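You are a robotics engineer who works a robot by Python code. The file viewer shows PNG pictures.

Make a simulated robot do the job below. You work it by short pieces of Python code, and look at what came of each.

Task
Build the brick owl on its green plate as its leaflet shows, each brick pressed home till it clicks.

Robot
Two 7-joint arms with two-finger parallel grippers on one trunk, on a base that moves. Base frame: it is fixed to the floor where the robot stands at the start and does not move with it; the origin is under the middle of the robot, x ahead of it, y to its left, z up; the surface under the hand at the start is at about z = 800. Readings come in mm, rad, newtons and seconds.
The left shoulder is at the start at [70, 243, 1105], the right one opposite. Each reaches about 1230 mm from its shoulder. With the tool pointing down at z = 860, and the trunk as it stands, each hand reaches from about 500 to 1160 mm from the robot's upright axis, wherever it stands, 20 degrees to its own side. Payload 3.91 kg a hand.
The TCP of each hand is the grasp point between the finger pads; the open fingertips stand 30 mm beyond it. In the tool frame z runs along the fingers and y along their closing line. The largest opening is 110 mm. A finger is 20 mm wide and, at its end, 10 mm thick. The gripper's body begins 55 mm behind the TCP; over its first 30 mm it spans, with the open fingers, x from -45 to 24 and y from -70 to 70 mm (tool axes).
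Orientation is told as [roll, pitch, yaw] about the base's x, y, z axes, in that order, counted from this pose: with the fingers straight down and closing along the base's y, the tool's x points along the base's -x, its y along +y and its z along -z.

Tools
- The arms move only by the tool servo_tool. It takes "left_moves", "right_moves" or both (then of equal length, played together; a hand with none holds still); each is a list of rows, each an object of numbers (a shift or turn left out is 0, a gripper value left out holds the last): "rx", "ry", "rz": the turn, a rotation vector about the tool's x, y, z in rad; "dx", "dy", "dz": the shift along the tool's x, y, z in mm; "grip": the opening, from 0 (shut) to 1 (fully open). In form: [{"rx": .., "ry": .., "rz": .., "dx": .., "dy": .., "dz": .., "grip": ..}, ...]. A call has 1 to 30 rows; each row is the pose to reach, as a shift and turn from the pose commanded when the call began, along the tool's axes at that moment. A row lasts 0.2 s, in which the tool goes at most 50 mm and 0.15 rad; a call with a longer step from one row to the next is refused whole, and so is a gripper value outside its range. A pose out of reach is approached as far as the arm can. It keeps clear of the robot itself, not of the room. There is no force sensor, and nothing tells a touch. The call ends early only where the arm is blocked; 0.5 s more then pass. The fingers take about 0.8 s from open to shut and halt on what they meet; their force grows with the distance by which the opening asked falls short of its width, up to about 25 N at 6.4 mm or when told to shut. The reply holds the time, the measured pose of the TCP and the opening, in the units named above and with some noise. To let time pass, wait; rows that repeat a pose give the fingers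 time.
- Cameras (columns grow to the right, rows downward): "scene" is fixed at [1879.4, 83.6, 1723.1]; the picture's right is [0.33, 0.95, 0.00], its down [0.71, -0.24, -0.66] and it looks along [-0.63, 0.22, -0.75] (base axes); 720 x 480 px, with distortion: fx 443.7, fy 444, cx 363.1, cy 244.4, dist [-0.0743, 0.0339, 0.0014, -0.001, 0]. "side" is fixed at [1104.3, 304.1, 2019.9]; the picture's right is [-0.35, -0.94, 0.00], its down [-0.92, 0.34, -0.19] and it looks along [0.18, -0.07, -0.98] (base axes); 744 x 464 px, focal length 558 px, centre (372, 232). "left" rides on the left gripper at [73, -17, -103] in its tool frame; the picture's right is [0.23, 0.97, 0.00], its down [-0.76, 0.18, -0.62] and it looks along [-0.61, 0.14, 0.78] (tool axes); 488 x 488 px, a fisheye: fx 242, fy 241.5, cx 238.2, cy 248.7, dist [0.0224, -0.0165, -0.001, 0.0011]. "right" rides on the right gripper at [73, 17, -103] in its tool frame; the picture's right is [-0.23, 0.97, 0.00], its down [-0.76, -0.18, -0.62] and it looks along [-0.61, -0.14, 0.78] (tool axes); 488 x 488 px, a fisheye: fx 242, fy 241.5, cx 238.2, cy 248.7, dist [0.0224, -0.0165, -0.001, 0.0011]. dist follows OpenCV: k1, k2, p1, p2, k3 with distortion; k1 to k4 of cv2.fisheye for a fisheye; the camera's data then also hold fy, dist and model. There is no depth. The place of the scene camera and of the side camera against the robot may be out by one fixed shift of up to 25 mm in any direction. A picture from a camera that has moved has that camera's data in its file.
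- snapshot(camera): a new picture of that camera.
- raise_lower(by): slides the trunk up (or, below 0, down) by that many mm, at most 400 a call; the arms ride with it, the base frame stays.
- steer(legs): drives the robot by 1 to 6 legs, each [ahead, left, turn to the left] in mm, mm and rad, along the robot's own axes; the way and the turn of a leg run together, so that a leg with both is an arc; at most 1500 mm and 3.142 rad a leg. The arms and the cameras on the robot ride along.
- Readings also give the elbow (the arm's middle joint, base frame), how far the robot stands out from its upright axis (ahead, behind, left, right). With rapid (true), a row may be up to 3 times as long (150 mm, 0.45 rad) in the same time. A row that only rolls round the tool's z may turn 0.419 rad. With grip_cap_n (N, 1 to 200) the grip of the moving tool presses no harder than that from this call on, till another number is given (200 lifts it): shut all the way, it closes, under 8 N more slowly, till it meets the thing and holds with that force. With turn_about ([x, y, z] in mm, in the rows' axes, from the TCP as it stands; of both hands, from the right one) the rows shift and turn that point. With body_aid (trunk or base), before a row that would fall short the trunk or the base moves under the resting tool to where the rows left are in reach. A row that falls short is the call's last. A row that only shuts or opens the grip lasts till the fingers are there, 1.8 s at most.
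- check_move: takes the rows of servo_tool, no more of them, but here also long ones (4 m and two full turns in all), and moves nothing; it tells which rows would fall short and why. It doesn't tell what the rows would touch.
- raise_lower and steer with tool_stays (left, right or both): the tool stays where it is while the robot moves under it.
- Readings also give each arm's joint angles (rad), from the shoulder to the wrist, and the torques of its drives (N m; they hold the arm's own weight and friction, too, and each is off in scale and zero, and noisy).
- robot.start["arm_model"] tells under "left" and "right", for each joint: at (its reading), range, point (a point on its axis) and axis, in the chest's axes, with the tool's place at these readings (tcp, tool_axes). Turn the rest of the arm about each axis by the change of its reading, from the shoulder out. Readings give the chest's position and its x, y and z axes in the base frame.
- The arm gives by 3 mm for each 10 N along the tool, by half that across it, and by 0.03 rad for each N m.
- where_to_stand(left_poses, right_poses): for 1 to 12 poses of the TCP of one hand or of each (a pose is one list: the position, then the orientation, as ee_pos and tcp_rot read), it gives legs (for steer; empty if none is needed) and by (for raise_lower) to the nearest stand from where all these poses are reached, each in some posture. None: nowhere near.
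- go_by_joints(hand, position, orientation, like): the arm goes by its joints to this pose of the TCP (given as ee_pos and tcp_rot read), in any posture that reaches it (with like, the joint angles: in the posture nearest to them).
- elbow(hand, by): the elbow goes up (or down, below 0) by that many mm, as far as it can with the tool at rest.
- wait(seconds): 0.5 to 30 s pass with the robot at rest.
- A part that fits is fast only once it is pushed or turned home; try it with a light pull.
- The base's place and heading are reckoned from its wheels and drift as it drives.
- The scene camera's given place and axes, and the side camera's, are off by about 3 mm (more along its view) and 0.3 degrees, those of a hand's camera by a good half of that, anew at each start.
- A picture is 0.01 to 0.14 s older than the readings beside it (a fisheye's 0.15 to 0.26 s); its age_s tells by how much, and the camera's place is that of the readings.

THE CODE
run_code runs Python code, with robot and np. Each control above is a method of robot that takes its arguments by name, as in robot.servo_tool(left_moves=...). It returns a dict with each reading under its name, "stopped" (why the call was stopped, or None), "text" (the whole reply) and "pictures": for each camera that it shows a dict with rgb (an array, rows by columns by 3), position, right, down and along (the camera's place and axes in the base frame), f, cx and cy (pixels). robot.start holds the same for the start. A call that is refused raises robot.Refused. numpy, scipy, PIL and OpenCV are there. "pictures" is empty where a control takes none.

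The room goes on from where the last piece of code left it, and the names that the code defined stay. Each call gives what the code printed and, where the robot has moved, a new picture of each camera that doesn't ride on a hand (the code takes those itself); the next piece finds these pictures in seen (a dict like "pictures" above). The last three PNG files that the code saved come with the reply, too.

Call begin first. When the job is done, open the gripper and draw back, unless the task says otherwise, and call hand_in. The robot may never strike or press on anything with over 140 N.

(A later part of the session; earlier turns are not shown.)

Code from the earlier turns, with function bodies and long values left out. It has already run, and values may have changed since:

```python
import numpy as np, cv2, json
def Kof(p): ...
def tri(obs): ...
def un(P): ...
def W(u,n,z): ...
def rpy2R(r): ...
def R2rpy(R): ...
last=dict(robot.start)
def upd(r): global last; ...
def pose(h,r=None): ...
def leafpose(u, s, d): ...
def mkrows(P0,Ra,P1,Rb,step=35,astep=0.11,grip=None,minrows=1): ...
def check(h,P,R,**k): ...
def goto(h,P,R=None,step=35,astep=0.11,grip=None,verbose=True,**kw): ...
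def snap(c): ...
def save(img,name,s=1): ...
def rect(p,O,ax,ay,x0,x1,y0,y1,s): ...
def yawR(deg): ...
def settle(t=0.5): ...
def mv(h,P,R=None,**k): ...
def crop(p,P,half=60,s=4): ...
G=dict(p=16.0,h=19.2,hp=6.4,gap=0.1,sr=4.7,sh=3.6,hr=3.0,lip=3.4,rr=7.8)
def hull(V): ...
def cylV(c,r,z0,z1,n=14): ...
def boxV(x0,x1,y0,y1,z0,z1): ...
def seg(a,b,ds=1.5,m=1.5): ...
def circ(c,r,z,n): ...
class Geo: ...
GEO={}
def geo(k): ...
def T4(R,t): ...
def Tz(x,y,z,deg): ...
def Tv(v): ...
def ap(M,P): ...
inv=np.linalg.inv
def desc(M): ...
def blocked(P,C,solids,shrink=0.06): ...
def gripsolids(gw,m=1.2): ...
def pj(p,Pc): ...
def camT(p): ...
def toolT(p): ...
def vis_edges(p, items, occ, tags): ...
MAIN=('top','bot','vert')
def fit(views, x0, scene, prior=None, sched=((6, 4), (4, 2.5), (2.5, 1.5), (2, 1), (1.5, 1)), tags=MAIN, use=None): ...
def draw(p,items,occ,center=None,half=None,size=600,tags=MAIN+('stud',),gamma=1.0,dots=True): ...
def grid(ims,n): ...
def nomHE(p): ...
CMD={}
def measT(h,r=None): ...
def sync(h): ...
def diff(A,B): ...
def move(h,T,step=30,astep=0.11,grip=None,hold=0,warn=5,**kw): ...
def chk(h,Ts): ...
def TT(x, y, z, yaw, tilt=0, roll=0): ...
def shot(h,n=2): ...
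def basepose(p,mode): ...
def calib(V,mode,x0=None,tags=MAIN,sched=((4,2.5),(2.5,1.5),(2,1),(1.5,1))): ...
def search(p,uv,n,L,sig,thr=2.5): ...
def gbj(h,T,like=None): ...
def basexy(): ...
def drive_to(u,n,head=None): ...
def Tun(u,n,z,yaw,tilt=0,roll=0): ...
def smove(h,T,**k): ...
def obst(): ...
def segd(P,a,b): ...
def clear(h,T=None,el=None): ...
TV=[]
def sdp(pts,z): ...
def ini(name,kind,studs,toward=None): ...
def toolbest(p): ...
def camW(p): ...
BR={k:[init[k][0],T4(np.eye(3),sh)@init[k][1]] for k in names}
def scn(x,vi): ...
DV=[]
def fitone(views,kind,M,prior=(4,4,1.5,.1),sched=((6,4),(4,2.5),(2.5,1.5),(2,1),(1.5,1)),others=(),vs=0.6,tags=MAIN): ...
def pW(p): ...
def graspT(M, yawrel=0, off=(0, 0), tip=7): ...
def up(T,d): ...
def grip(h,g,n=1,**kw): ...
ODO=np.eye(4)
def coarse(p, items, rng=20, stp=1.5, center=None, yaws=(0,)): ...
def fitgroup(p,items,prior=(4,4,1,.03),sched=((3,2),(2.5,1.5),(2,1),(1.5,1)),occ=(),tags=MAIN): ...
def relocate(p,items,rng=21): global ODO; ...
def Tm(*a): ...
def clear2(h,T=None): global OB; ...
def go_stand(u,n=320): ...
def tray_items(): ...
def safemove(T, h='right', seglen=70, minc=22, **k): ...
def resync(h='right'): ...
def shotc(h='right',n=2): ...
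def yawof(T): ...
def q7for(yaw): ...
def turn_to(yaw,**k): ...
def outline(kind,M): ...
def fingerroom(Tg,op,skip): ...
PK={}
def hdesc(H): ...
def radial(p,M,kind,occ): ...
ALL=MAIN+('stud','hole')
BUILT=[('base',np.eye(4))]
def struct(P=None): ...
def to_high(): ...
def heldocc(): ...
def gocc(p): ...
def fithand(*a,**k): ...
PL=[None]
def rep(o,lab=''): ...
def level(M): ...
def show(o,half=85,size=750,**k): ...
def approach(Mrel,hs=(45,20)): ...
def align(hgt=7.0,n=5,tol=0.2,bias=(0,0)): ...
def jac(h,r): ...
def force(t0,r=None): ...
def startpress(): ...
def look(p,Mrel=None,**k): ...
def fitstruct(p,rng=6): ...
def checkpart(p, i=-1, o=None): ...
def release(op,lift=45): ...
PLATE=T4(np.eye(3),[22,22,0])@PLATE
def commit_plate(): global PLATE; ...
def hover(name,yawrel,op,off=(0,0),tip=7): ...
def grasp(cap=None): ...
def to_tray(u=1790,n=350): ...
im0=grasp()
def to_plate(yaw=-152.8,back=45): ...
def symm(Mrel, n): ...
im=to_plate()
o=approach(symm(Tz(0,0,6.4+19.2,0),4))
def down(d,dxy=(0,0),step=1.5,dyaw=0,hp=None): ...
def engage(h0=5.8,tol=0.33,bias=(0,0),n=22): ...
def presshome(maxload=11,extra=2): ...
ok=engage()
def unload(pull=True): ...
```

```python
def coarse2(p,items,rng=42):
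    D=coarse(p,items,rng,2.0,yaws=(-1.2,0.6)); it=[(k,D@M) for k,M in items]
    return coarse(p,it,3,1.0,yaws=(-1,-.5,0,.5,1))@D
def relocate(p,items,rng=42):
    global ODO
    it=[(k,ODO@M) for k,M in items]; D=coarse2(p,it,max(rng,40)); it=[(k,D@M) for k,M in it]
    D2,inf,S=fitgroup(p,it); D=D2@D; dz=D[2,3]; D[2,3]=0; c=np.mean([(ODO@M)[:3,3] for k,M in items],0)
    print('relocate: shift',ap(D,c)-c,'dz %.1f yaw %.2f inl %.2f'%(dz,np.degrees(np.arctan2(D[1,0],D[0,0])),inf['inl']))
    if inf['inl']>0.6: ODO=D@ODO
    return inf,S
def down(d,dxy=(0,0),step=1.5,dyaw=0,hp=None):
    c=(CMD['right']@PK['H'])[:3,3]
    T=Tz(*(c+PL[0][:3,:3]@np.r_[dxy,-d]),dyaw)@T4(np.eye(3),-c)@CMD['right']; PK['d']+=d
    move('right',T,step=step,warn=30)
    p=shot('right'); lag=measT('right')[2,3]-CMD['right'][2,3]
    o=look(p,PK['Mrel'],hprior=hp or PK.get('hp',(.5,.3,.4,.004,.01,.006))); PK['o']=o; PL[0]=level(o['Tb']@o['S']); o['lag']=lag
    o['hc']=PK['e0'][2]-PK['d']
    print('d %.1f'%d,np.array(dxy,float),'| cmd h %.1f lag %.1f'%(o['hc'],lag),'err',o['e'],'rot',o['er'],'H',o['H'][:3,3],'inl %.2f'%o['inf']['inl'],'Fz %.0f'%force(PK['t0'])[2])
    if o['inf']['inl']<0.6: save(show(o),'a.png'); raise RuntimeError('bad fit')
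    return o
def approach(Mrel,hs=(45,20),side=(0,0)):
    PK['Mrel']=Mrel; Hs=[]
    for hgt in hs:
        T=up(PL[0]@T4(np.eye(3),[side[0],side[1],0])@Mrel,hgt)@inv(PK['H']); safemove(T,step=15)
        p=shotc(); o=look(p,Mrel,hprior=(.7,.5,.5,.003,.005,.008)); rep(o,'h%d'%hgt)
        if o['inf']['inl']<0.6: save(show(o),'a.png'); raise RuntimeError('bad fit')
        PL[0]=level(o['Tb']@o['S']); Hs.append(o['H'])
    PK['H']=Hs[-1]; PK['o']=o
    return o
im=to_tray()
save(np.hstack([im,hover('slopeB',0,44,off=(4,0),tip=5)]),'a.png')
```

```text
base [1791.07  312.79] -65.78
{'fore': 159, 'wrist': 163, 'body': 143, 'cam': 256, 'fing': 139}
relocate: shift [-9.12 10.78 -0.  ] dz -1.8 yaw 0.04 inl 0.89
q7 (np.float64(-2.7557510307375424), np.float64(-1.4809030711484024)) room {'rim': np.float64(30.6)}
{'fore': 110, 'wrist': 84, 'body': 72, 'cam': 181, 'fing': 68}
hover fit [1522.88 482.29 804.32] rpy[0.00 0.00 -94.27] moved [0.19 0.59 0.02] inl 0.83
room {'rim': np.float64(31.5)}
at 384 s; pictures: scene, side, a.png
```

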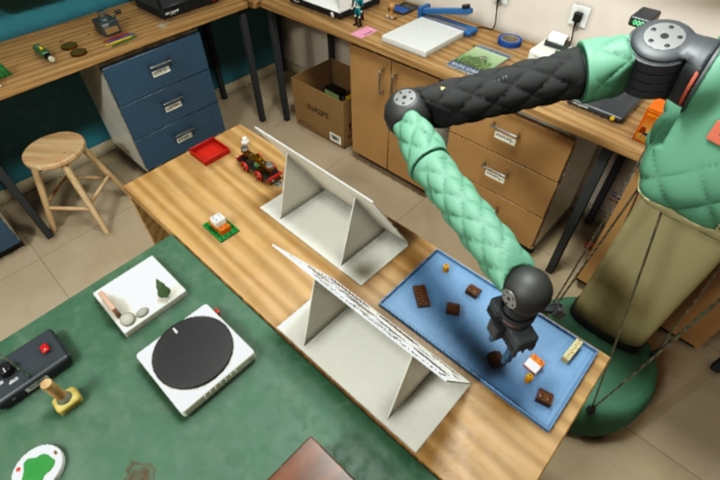

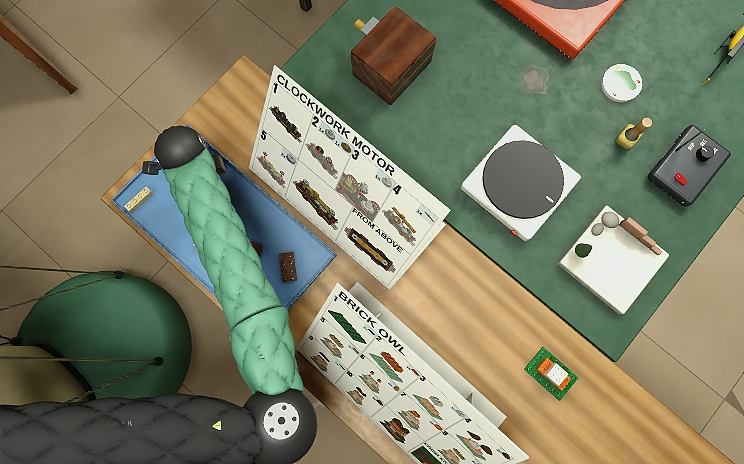

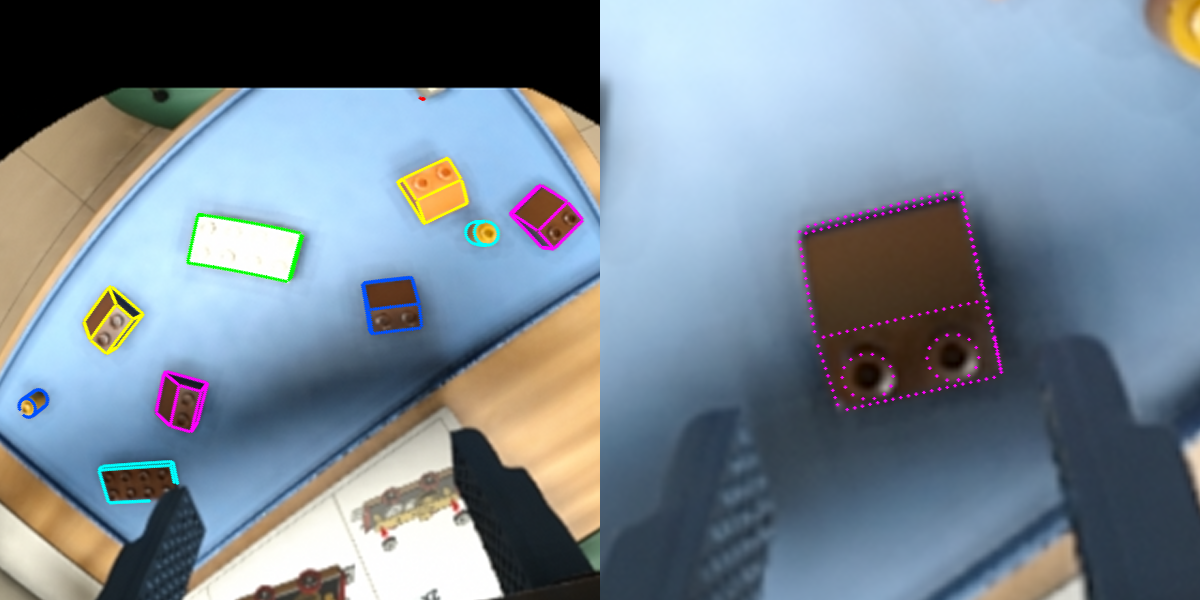

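```python
sl=[(DV[0],Tz(1330.9,338.4,803,-60)),(TV[1],Tz(1330.9,338.4,803,-60)),(TV[1],Tz(1395.4,469.1,803.4,-33.3)),(TV[2],Tz(1395.4,469.1,803.4,-33.3)),(TV[2],Tz(1552.35,499.8,803.6,-92.8)),(TV[2],Tz(1593.3,570.45,803.8,110.3))]
for lip in(3.2,4.0,4.8,5.6,6.4):
  for sx in(-0.6,0,0.6):
    G['lip']=lip; G['sx']=sx; GEO.pop('slope',None); sc_=[]
    for q,M in sl:
        M2,inf,S=fitone([q],'slope',M,prior=(3,3,2,.1),sched=((3,2),(2,1),(1.5,1)),tags=ALL); sc_.append(np.mean(np.minimum(inf['r']**2,.5)))
    print(lip,sx,np.round(sc_,3).tolist(),'%.4f'%np.mean(sc_))
```

```text
3.2 -0.6 [0.147, 0.156, 0.121, 0.103, 0.176, 0.186] 0.1482
3.2 0 [0.169, 0.178, 0.148, 0.076, 0.189, 0.194] 0.1592
3.2 0.6 [0.205, 0.209, 0.148, 0.134, 0.198, 0.199] 0.1823
4.0 -0.6 [0.134, 0.149, 0.116, 0.097, 0.176, 0.187] 0.1431
4.0 0 [0.146, 0.168, 0.136, 0.068, 0.183, 0.191] 0.1487
4.0 0.6 [0.191, 0.206, 0.128, 0.121, 0.195, 0.2] 0.1736
4.8 -0.6 [0.171, 0.183, 0.128, 0.08, 0.161, 0.162] 0.1477
4.8 0 [0.174, 0.206, 0.137, 0.05, 0.166, 0.154] 0.1479
4.8 0.6 [0.217, 0.23, 0.134, 0.101, 0.177, 0.157] 0.1692
5.6 -0.6 [0.17, 0.18, 0.148, 0.073, 0.134, 0.121] 0.1378
5.6 0 [0.181, 0.219, 0.162, 0.04, 0.138, 0.121] 0.1434
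5.6 0.6 [0.217, 0.234, 0.159, 0.091, 0.148, 0.117] 0.1608
6.4 -0.6 [0.128, 0.133, 0.125, 0.077, 0.11, 0.104] 0.1128
6.4 0 [0.148, 0.158, 0.146, 0.044, 0.111, 0.103] 0.1184
6.4 0.6 [0.18, 0.175, 0.138, 0.087, 0.122, 0.101] 0.1339
at 384 s; pictures: none, as the robot has not moved
```

```python
M=ODO@BR['slopeB'][1]; Th=CMD['right'].copy()
safemove(up(Th,30))
T=TT(M[0,3],M[1,3],885,yawof(Th)-70,20); print(clear2('right',T)); turn_to(yawof(Th)-70); print(safemove(T)); q1=shotc()
safemove(up(TT(M[0,3],M[1,3],885,yawof(Th)-70,0),30)); turn_to(yawof(Th)); safemove(TT(M[0,3],M[1,3],875,yawof(Th),25)); q2=shotc()
safemove(Th)
best=[]
for lip in(4.8,5.6,6.4,7.2,8.0):
  for sx in(-1.2,-0.6,0,0.6):
    G['lip']=lip; G['sx']=sx; GEO.pop('slope',None)
    M2,inf,S=fitone([q1,q2],'slope',M,prior=(3,3,1,.1),sched=((3,2),(2,1),(1.5,1)),tags=ALL); best.append((np.mean(np.minimum(inf['r']**2,.5)),lip,sx))
print(sorted(best)[:6]); _,G['lip'],G['sx']=min(best); GEO.pop('slope',None)
M2,inf,S=fitone([q1,q2],'slope',M,prior=(3,3,1,.1),sched=((3,2),(2,1),(1.5,1)),tags=ALL); print(desc(M2),desc(M))
save(np.hstack([draw(q,*S[i],size=800,gamma=.55,half=42) for i,q in enumerate((q1,q2))]),'a.png')
```

```text
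{'fore': 117, 'wrist': 85, 'body': 50, 'cam': 130, 'fing': 50}
{'fore': 100, 'wrist': 85, 'body': 50, 'cam': 130, 'fing': 50}
[(np.float64(0.10339983308302156), 7.2, -0.6), (np.float64(0.11649345374746861), 7.2, -1.2), (np.float64(0.11770356959512196), 7.2, 0), (np.float64(0.12128472922590226), 7.2, 0.6), (np.float64(0.12876419416847903), 8.0, -0.6), (np.float64(0.13040523525822312), 6.4, -0.6)]
[1522.70 481.25 803.50] rpy[0.00 0.00 -94.61] [1522.88 482.29 804.30] rpy[0.00 0.00 -94.27]
at 396 s; pictures: scene, side, a.png
```

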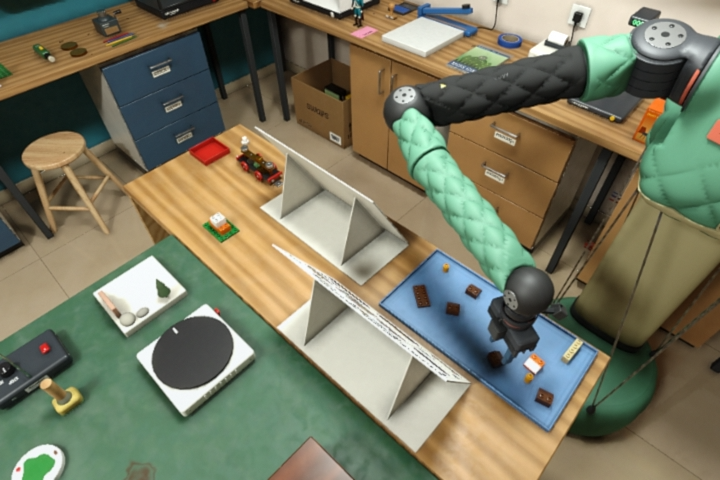

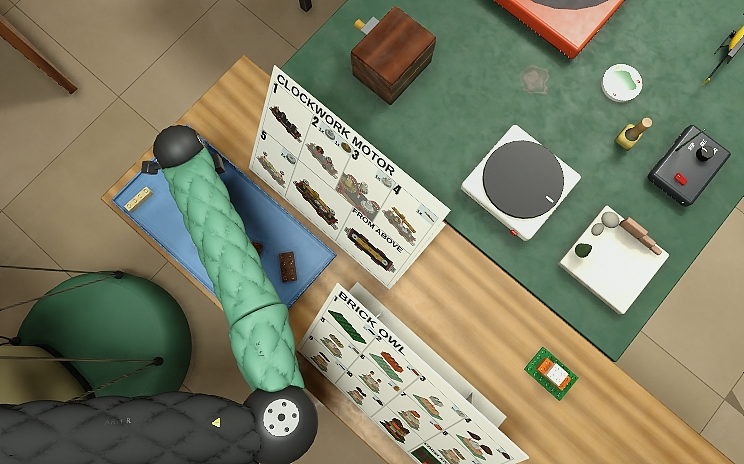

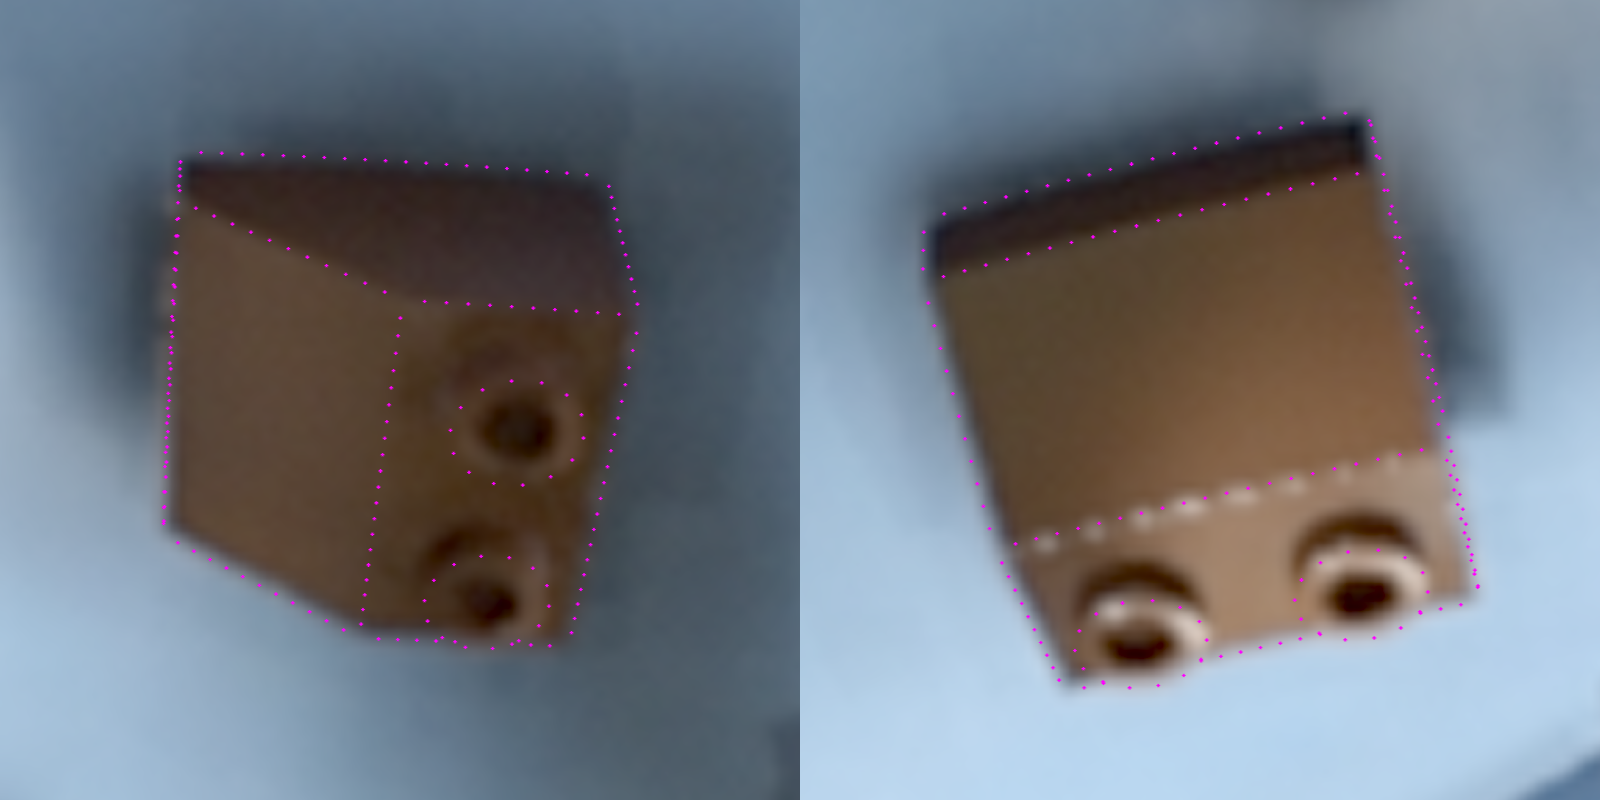

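```python
G['lip']=6.7; G['sx']=0; GEO.pop('slope',None); g=geo('slope')
k=(np.abs(g.P[:,0])<1e-6)&(np.abs(g.P[:,2]-g.h)<1e-6)&(np.abs(g.T[:,1])>.9); g.tag=g.tag.astype('U8'); g.tag[k]='ridge'; print(k.sum())
im0=grasp(); save(im0,'a.png')
im=to_plate()
o=approach(Tz(32,0,6.4+19.2,180),hs=(45,28,14),side=(1.8,0)); save(np.hstack([im,show(o)]),'b.png')
```

```text
20
pre fit moved [-0.45 -0.57 -0.16] inl 0.85
at grasp [0.28 1.07 0.8 ]
open   pos [ 3.65  0.06 35.14] rot(deg, tool axes) [-0.    0.    0.37] inl 0.90
width 30.7
lifted pos [ 3.79 -0.18 34.96] rot(deg, tool axes) [-0.03 -0.05  0.35] inl 0.89 width 30.7
base [853.27 356.09] -64.57
{'fore': 150, 'wrist': 129, 'body': 90, 'cam': 158, 'fing': 157} q [1.368, 0.628, -1.538, 1.731, -1.754, 1.51, -0.447] elbow [[ 298.39 -134.78 1211.9 ]]
relocate: shift [-14.8   -5.86  -0.  ] dz 0.2 yaw -1.22 inl 0.95
h45 err(plate axes) [ 1.3  -0.46 45.61] rot [-0.02  0.06  0.06] | H [ 3.54  0.11 35.1 ] | inl 0.78 plate [853.98 -19.31 799.19]
h28 err(plate axes) [ 0.64 -0.48 26.98] rot [-0.02  0.06  0.37] | H [ 3.63 -0.02 35.21] | inl 0.91 plate [854.49 -18.9  800.11]
h14 err(plate axes) [ 1.57 -0.28 13.19] rot [ 0.01  0.   -0.03] | H [ 3.7  -0.13 35.  ] | inl 0.91 plate [854.41 -18.78 800.43]
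at 429 s; pictures: scene, side, a.png, b.png
```

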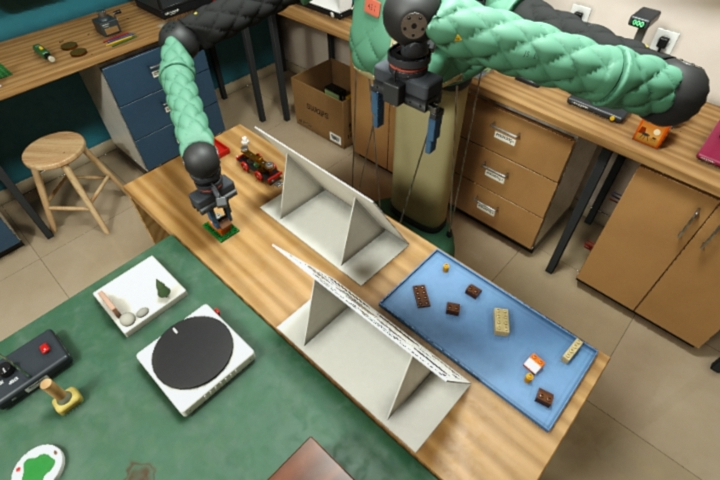

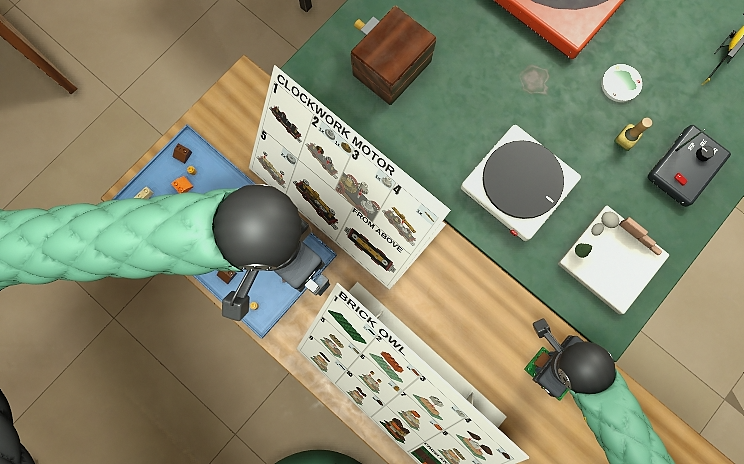

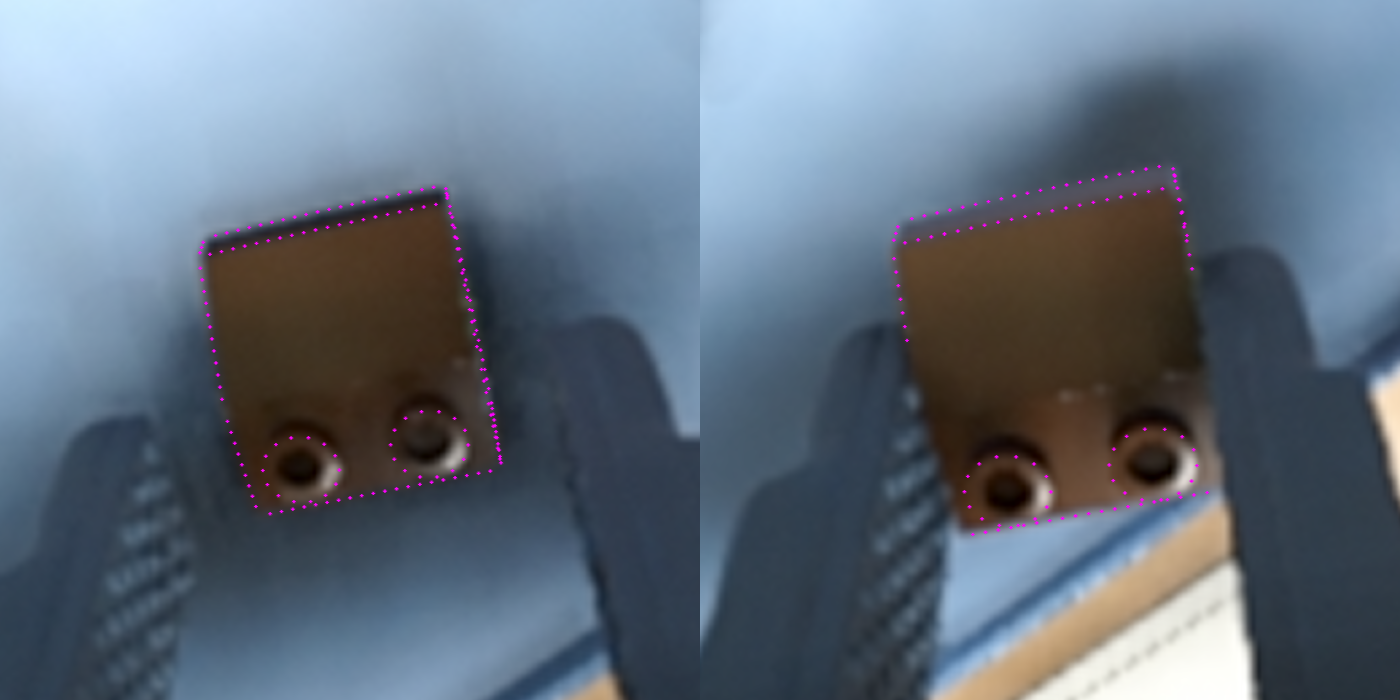

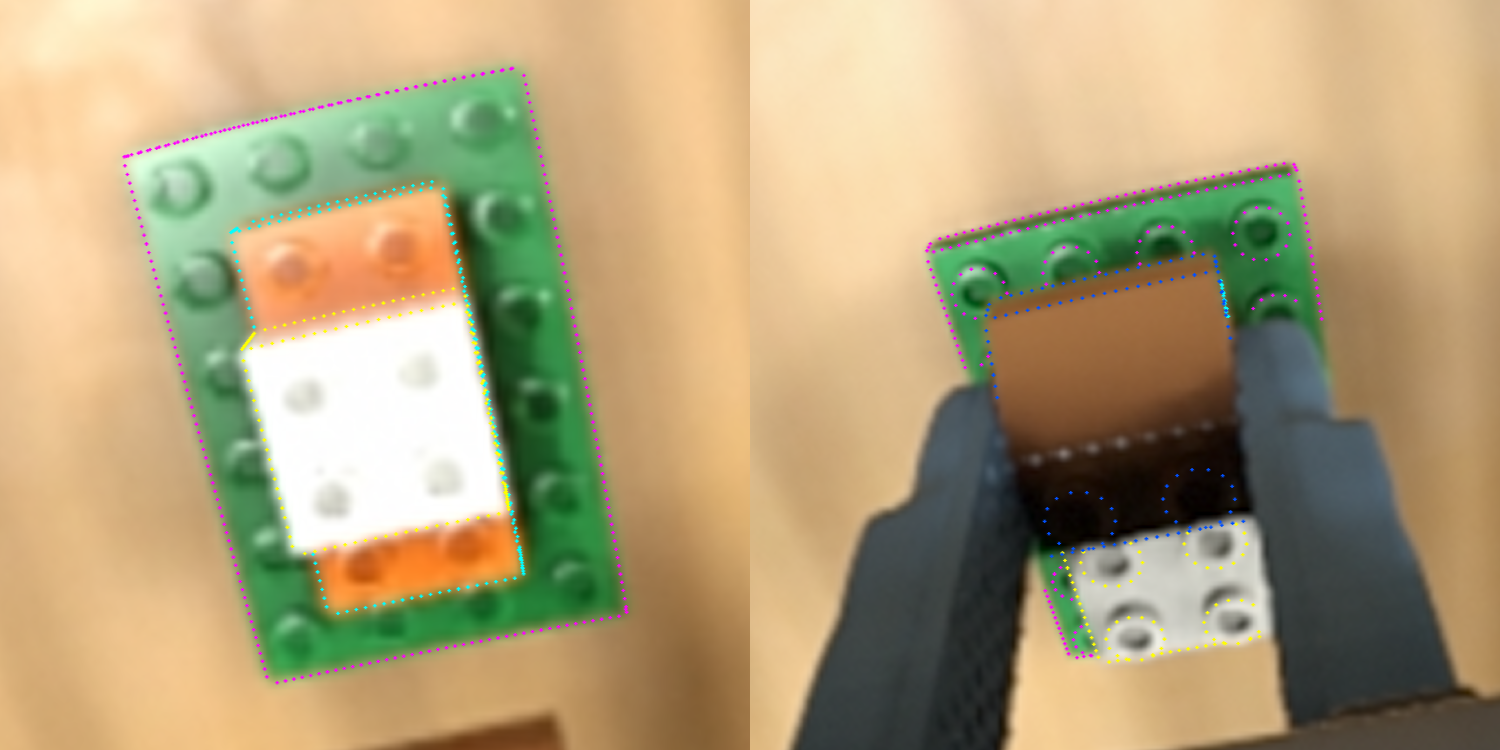

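```python
def presshome(maxload=11,minload=7,extra=2,d=1.6):
    o=PK['o']; hs=[]
    while o['e'][2]-o['hc']<maxload:
        o=down(d); hs.append(o['e'][2])
        if len(hs)>extra and hs[-1]<0.9 and max(hs[-extra-1:])-min(hs[-extra-1:])<0.3 and o['e'][2]-o['hc']>minload: return True
    return o['e'][2]<0.7
ok=engage(bias=(0.1,0)); print(ok)
if ok: print('home',presshome(8,6,d=1.3))
save(show(PK['o']),'a.png')
```

```text
align err(plate axes) [-0.52  0.5   5.47] rot [ 0.03 -0.07  0.02] | H [ 3.65 -0.27 35.15] | inl 0.92 plate [854.61 -19.41 800.67]
d 0.5 [ 0.39 -0.31] | cmd h 5.0 lag 0.7 err [-0.16 -0.03  5.03] rot [ 0.05 -0.17  0.  ] H [ 3.7  -0.15 35.07] inl 0.89 Fz 0
d 0.7 [0. 0.] | cmd h 4.3 lag 0.9 err [ 0.05 -0.22  4.46] rot [ 0.07 -0.18  0.02] H [ 3.7  -0.19 35.1 ] inl 0.91 Fz 1
d 0.7 [0. 0.] | cmd h 3.6 lag 0.5 err [ 0.24 -0.42  3.88] rot [ 0.05 -0.21 -0.03] H [ 3.67 -0.22 35.19] inl 0.88 Fz 1
d 0.0 [-0.1   0.29] | cmd h 3.6 lag 0.0 err [-0.16 -0.03  3.51] rot [ 0.08 -0.15 -0.01] H [ 3.69 -0.21 35.15] inl 0.89 Fz 0
d 1.2 [0. 0.] | cmd h 2.4 lag -1.0 err [-0.5   0.2   2.36] rot [ 0.08 -0.1  -0.19] H [ 3.69 -0.2  35.12] inl 0.89 Fz 2
d 1.2 [0. 0.] | cmd h 1.2 lag -0.2 err [-0.47  0.17  2.01] rot [ 0.09 -0.06 -0.21] H [ 3.7  -0.19 35.07] inl 0.90 Fz 2
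d 1.2 [0. 0.] | cmd h 0.0 lag 1.0 err [-0.46  0.14  1.12] rot [ 0.14 -0.06 -0.19] H [ 3.68 -0.19 35.13] inl 0.91 Fz 4
d 1.2 [0. 0.] | cmd h -1.2 lag 0.9 err [-0.47  0.16  0.16] rot [ 0.11  0.05 -0.2 ] H [ 3.69 -0.19 34.96] inl 0.92 Fz 5
d 1.2 [0. 0.] | cmd h -2.4 lag 1.1 err [-0.53  0.17 -0.72] rot [ 0.03 -0.08 -0.22] H [ 3.71 -0.17 34.89] inl 0.88 Fz 1
d 1.2 [0. 0.] | cmd h -3.6 lag 2.3 err [-0.5   0.19 -0.68] rot [-0.03 -0.07 -0.24] H [ 3.72 -0.19 34.87] inl 0.89 Fz 5
True
d 1.3 [0. 0.] | cmd h -4.9 lag 3.6 err [-0.49  0.19 -0.68] rot [-0.02 -0.05 -0.21] H [ 3.72 -0.19 34.88] inl 0.88 Fz 8
d 1.3 [0. 0.] | cmd h -6.2 lag 4.9 err [-0.48  0.17 -0.71] rot [ 0.03  0.03 -0.25] H [ 3.71 -0.17 34.89] inl 0.90 Fz 12
d 1.3 [0. 0.] | cmd h -7.5 lag 6.2 err [-0.49  0.19 -0.71] rot [ 0.01 -0.04 -0.26] H [ 3.72 -0.19 34.87] inl 0.89 Fz 11
home True
at 444 s; pictures: scene, side, a.png
```

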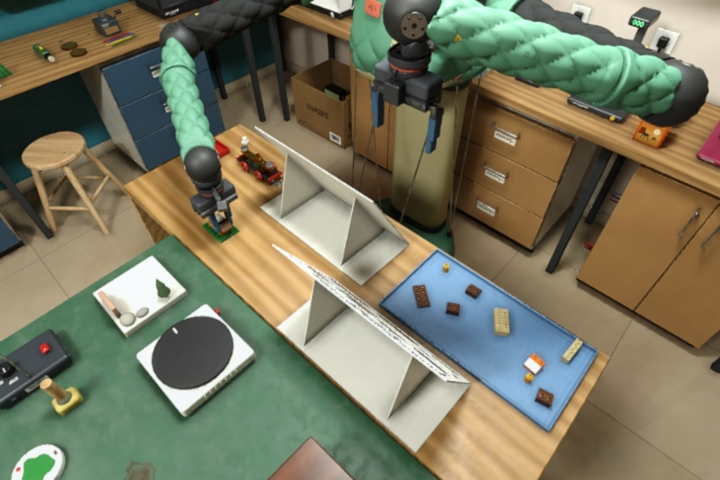

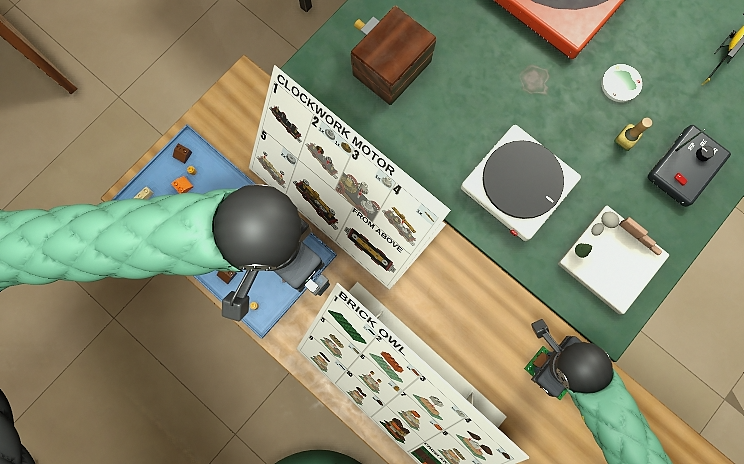

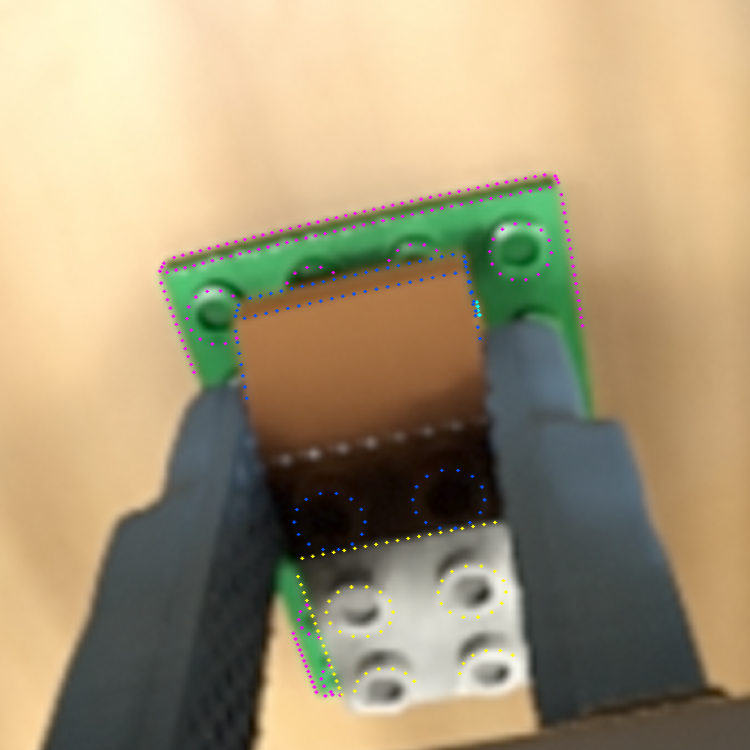

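```python
def unload(pull=True,lift=4):
    load=measT('right')[2,3]-CMD['right'][2,3]
    o=down(-(load-0.3),step=2.5); z0=(toolbest(o['p'])@o['S'])[2,3]; g0=o['e'][2]
    if pull:
        o=down(-lift,step=1.5); z1=(toolbest(o['p'])@o['S'])[2,3]; print('pull: plate z %.1f -> %.1f, gap %.2f -> %.2f'%(z0,z1,g0,o['e'][2]))
        if o['e'][2]-g0>0.6: save(show(o),'a.png'); raise RuntimeError('came loose')
        o=down(lift+0.3,step=1.5)
unload()
save(release(44),'a.png'); commit_plate()
im=to_tray()
save(np.hstack([im,hover('slopeD',180,44,off=(4,0),tip=5)]),'b.png')
```

```text
d -5.9 [0. 0.] | cmd h -1.6 lag 0.3 err [-0.47  0.17 -0.52] rot [-0.02  0.03 -0.18] H [ 3.73 -0.17 34.75] inl 0.88 Fz 3
d -4.0 [0. 0.] | cmd h 2.4 lag -1.3 err [-0.39  0.13 -0.18] rot [ 0.04  0.08 -0.24] H [ 3.77 -0.15 34.52] inl 0.87 Fz 1
pull: plate z 800.6 -> 803.2, gap -0.52 -> -0.18
d 4.3 [0. 0.] | cmd h -1.9 lag 0.6 err [-0.6   0.19 -0.89] rot [ 0.11 -0.05 -0.29] H [ 3.72 -0.19 34.86] inl 0.89 Fz 3
plate [856.54 -20.69 800.74] rpy[0.00 0.00 23.17] inl 0.89
part slope off [-0.02  0.03  0.29] inl 0.88
base [1790.18  315.33] -66.00
{'fore': 165, 'wrist': 161, 'body': 142, 'cam': 255, 'fing': 139}
relocate: shift [-5.93 10.98 -0.  ] dz -2.6 yaw 0.14 inl 0.90
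q7 (np.float64(-150.46893637263383), np.float64(1.0761783616763136)) room {'rim': np.float64(37.2)}
{'fore': 160, 'wrist': 175, 'body': 131, 'cam': 162, 'fing': 164}
hover fit [1331.14 527.53 803.98] rpy[0.00 0.00 -63.54] moved [-0.26  0.2  -0.32] inl 0.91
room {'rim': np.float64(36.5)}
at 485 s; pictures: scene, side, a.png, b.png
```

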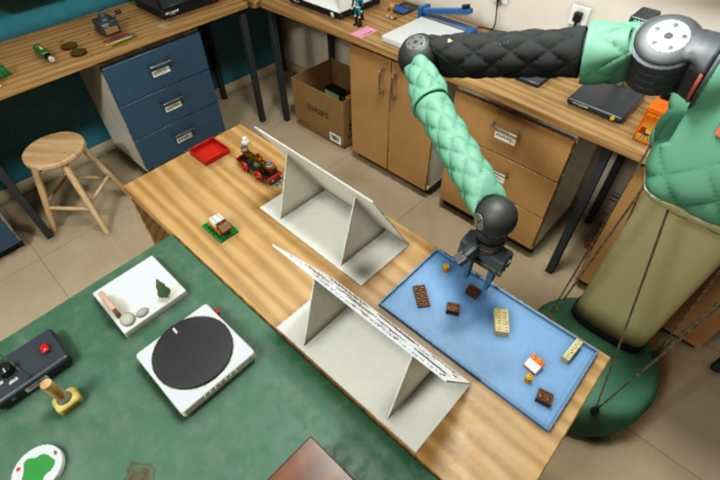

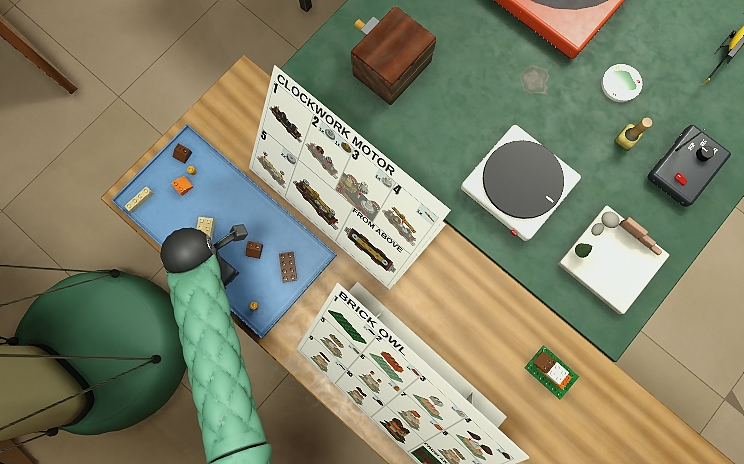

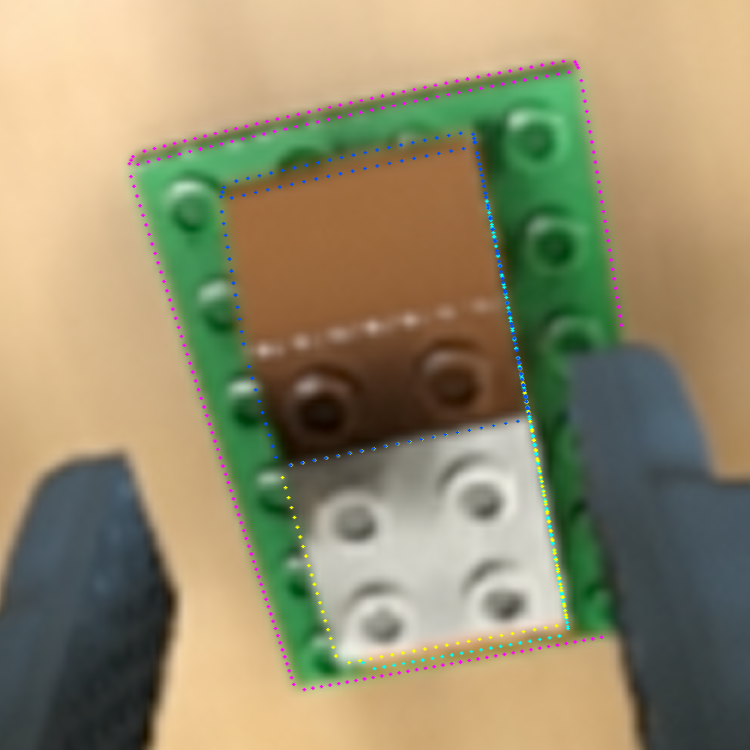

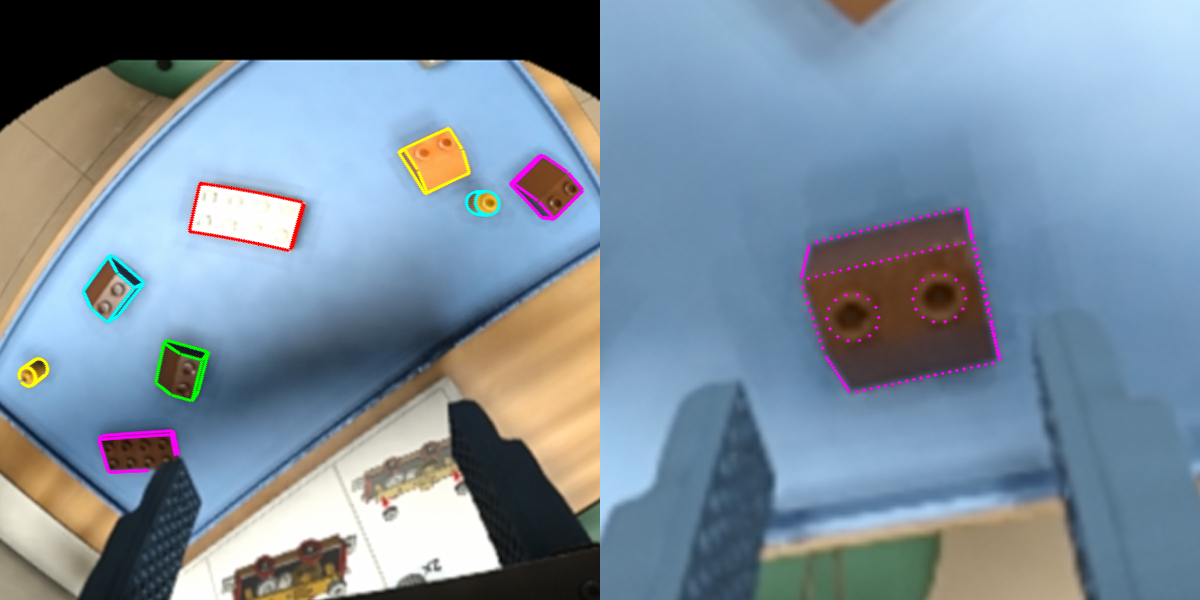

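```python
im0=grasp(); save(im0,'a.png')
im=to_plate()
o=approach(Tz(-32,0,6.4+19.2,0),hs=(45,28,14),side=(-2.0,0)); save(np.hstack([im,show(o)]),'b.png')
print(last['chest position'],last['trunk travel left (down, up)'])
```

```text
pre fit moved [-0.23 -0.39 -0.08] inl 0.88
at grasp [0.52 0.54 1.6 ]
open   pos [-4.4   0.88 35.87] rot(deg, tool axes) [0.   0.02 0.23] inl 0.84
width 30.4
lifted pos [-4.51 -0.39 35.54] rot(deg, tool axes) [0.04 0.15 0.06] inl 0.87 width 30.4
base [846.14 366.82] -66.92
{'fore': 151, 'wrist': 131, 'body': 91, 'cam': 160, 'fing': 158} q [1.356, 0.59, -1.51, 1.71, -1.759, 1.532, -0.457] elbow [[ 291.57 -113.87 1203.8 ]]
relocate: shift [-17.25  -5.11  -0.  ] dz -0.6 yaw -1.14 inl 0.98
h45 err(plate axes) [-2.5  -0.46 45.04] rot [ 0.06  0.14 -0.05] | H [-4.34 -0.31 35.36] | inl 0.85 plate [835.18 -15.76 800.59]
h28 err(plate axes) [-1.17 -0.54 28.85] rot [ 0.02  0.08 -0.07] | H [-4.35 -0.17 35.28] | inl 0.86 plate [834.85 -15.32 800.18]
h14 err(plate axes) [-1.37  1.34 14.62] rot [ 0.06 -0.07  0.16] | H [-4.81 -0.42 35.72] | inl 0.90 plate [834.6  -16.03 800.31]
[579.6, 719.5, 1298.7] [-747.0, 193.0]
at 518 s; pictures: scene, side, a.png, b.png
```

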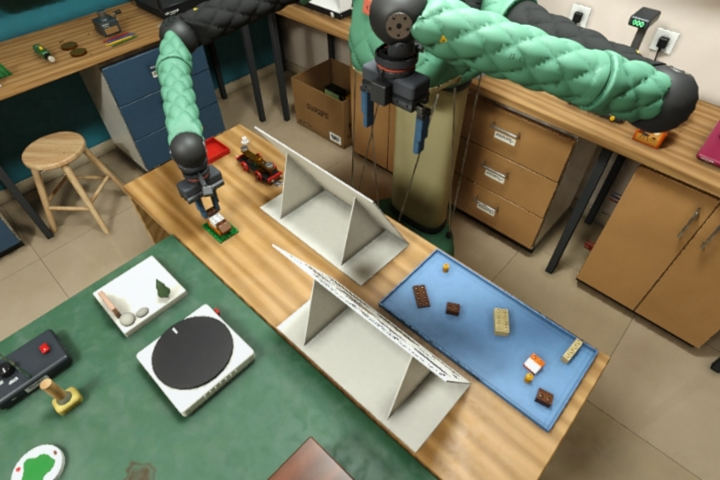

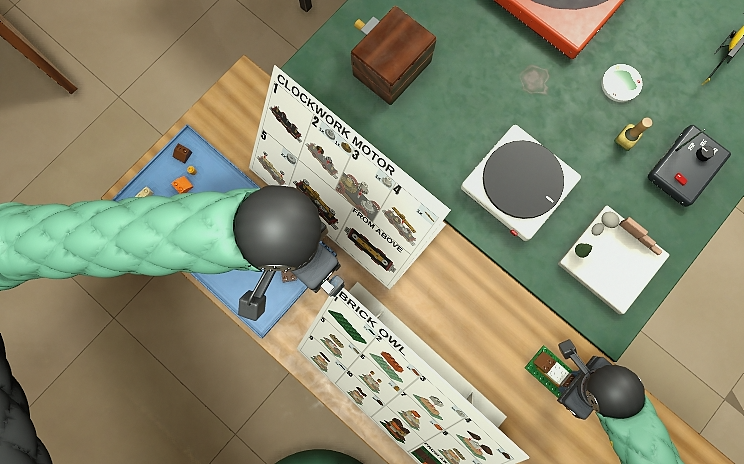

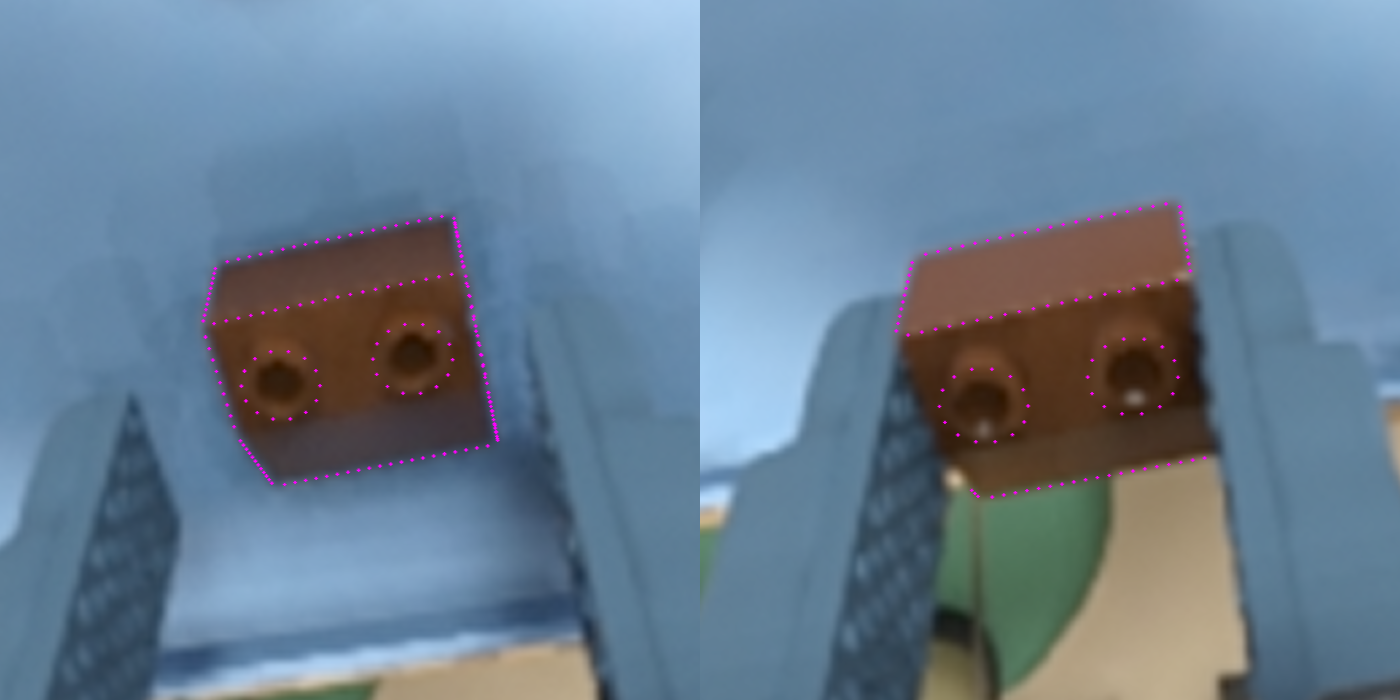

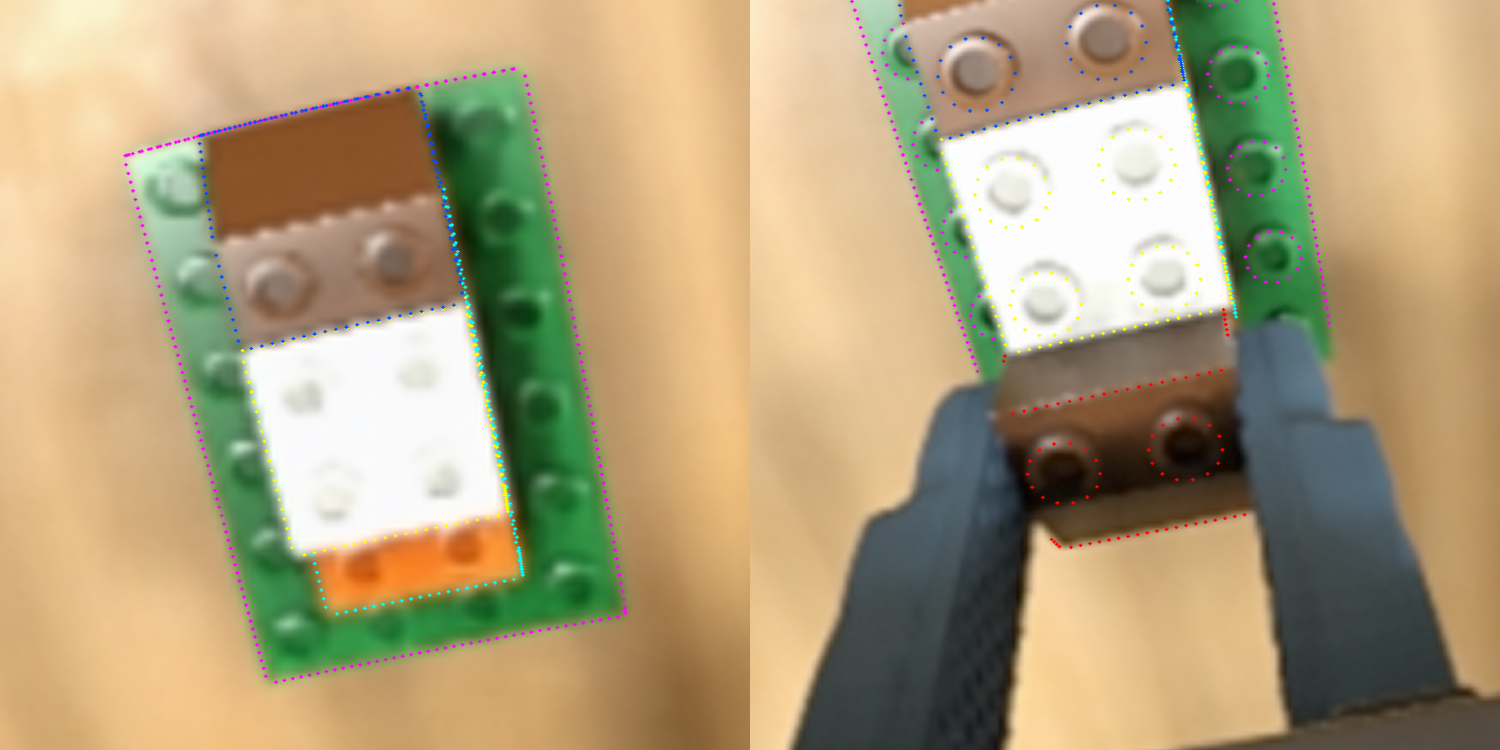

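```python
PK['H'][:3,3]=[-4.15,-0.15,34.9]; PK['hp']=(.3,.15,.3,.003,.006,.004)
ok=engage(bias=(0,0)); print(ok)
if ok: print('home',presshome(8,6,d=1.3))
save(show(PK['o']),'a.png')
```

```text
align err(plate axes) [-0.48  0.06  6.45] rot [ 0.02 -0.33  0.12] | H [-4.27 -0.12 34.9 ] | inl 0.82 plate [834.93 -15.75 799.9 ]
d 0.6 [ 0.33 -0.05] | cmd h 5.9 lag 1.3 err [ 0.01 -0.4   5.36] rot [0.12 0.57 0.17] H [-3.91 -0.23 34.97] inl 0.80 Fz 0
d 0.4 [-0.01  0.28] | cmd h 5.5 lag 1.7 err [-0.08 -0.42  5.4 ] rot [0.13 0.34 0.17] H [-4.   -0.22 34.94] inl 0.77 Fz -3
d 0.4 [0.06 0.29] | cmd h 5.1 lag -0.1 err [ 0.01 -0.13  4.54] rot [0.12 0.57 0.18] H [-3.89 -0.25 34.98] inl 0.81 Fz -2
d 0.7 [0. 0.] | cmd h 4.4 lag 0.5 err [-0.31  0.02  3.44] rot [0.07 0.51 0.13] H [-3.9  -0.18 34.95] inl 0.82 Fz 0
d 1.2 [0. 0.] | cmd h 3.2 lag 0.9 err [-0.34  0.09  2.92] rot [ 0.09  0.52 -0.11] H [-3.94 -0.2  34.94] inl 0.81 Fz 0
d 1.2 [0. 0.] | cmd h 2.0 lag 1.8 err [-0.38  0.1   2.68] rot [-0.    0.43 -0.06] H [-3.95 -0.18 34.94] inl 0.81 Fz 1
d 1.2 [0. 0.] | cmd h 0.8 lag 2.7 err [-0.41  0.12  1.91] rot [ 0.07  0.21 -0.09] H [-4.02 -0.2  34.93] inl 0.81 Fz 3
d 1.2 [0. 0.] | cmd h -0.4 lag 2.9 err [-0.48  0.12  1.23] rot [-0.02  0.06 -0.05] H [-4.06 -0.2  34.93] inl 0.82 Fz 2
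d 1.2 [0. 0.] | cmd h -1.6 lag 2.4 err [-0.3   0.11  0.37] rot [ 0.09  0.57 -0.01] H [-3.89 -0.23 34.96] inl 0.79 Fz 2
d 1.2 [0. 0.] | cmd h -2.8 lag 3.1 err [-0.33  0.12 -0.38] rot [-0.02  0.48 -0.04] H [-3.89 -0.2  34.96] inl 0.83 Fz 5
True
d 1.3 [0. 0.] | cmd h -4.1 lag 4.3 err [-0.33  0.12 -0.43] rot [-0.02  0.45 -0.03] H [-3.89 -0.2  34.96] inl 0.83 Fz 6
d 1.3 [0. 0.] | cmd h -5.4 lag 5.6 err [-0.34  0.14 -0.44] rot [-0.03  0.42 -0.09] H [-3.91 -0.18 34.96] inl 0.84 Fz 6
d 1.3 [0. 0.] | cmd h -6.7 lag 6.9 err [-0.33  0.12 -0.46] rot [-0.    0.46 -0.04] H [-3.9  -0.2  34.96] inl 0.83 Fz 9
home True
at 534 s; pictures: scene, side, a.png
```

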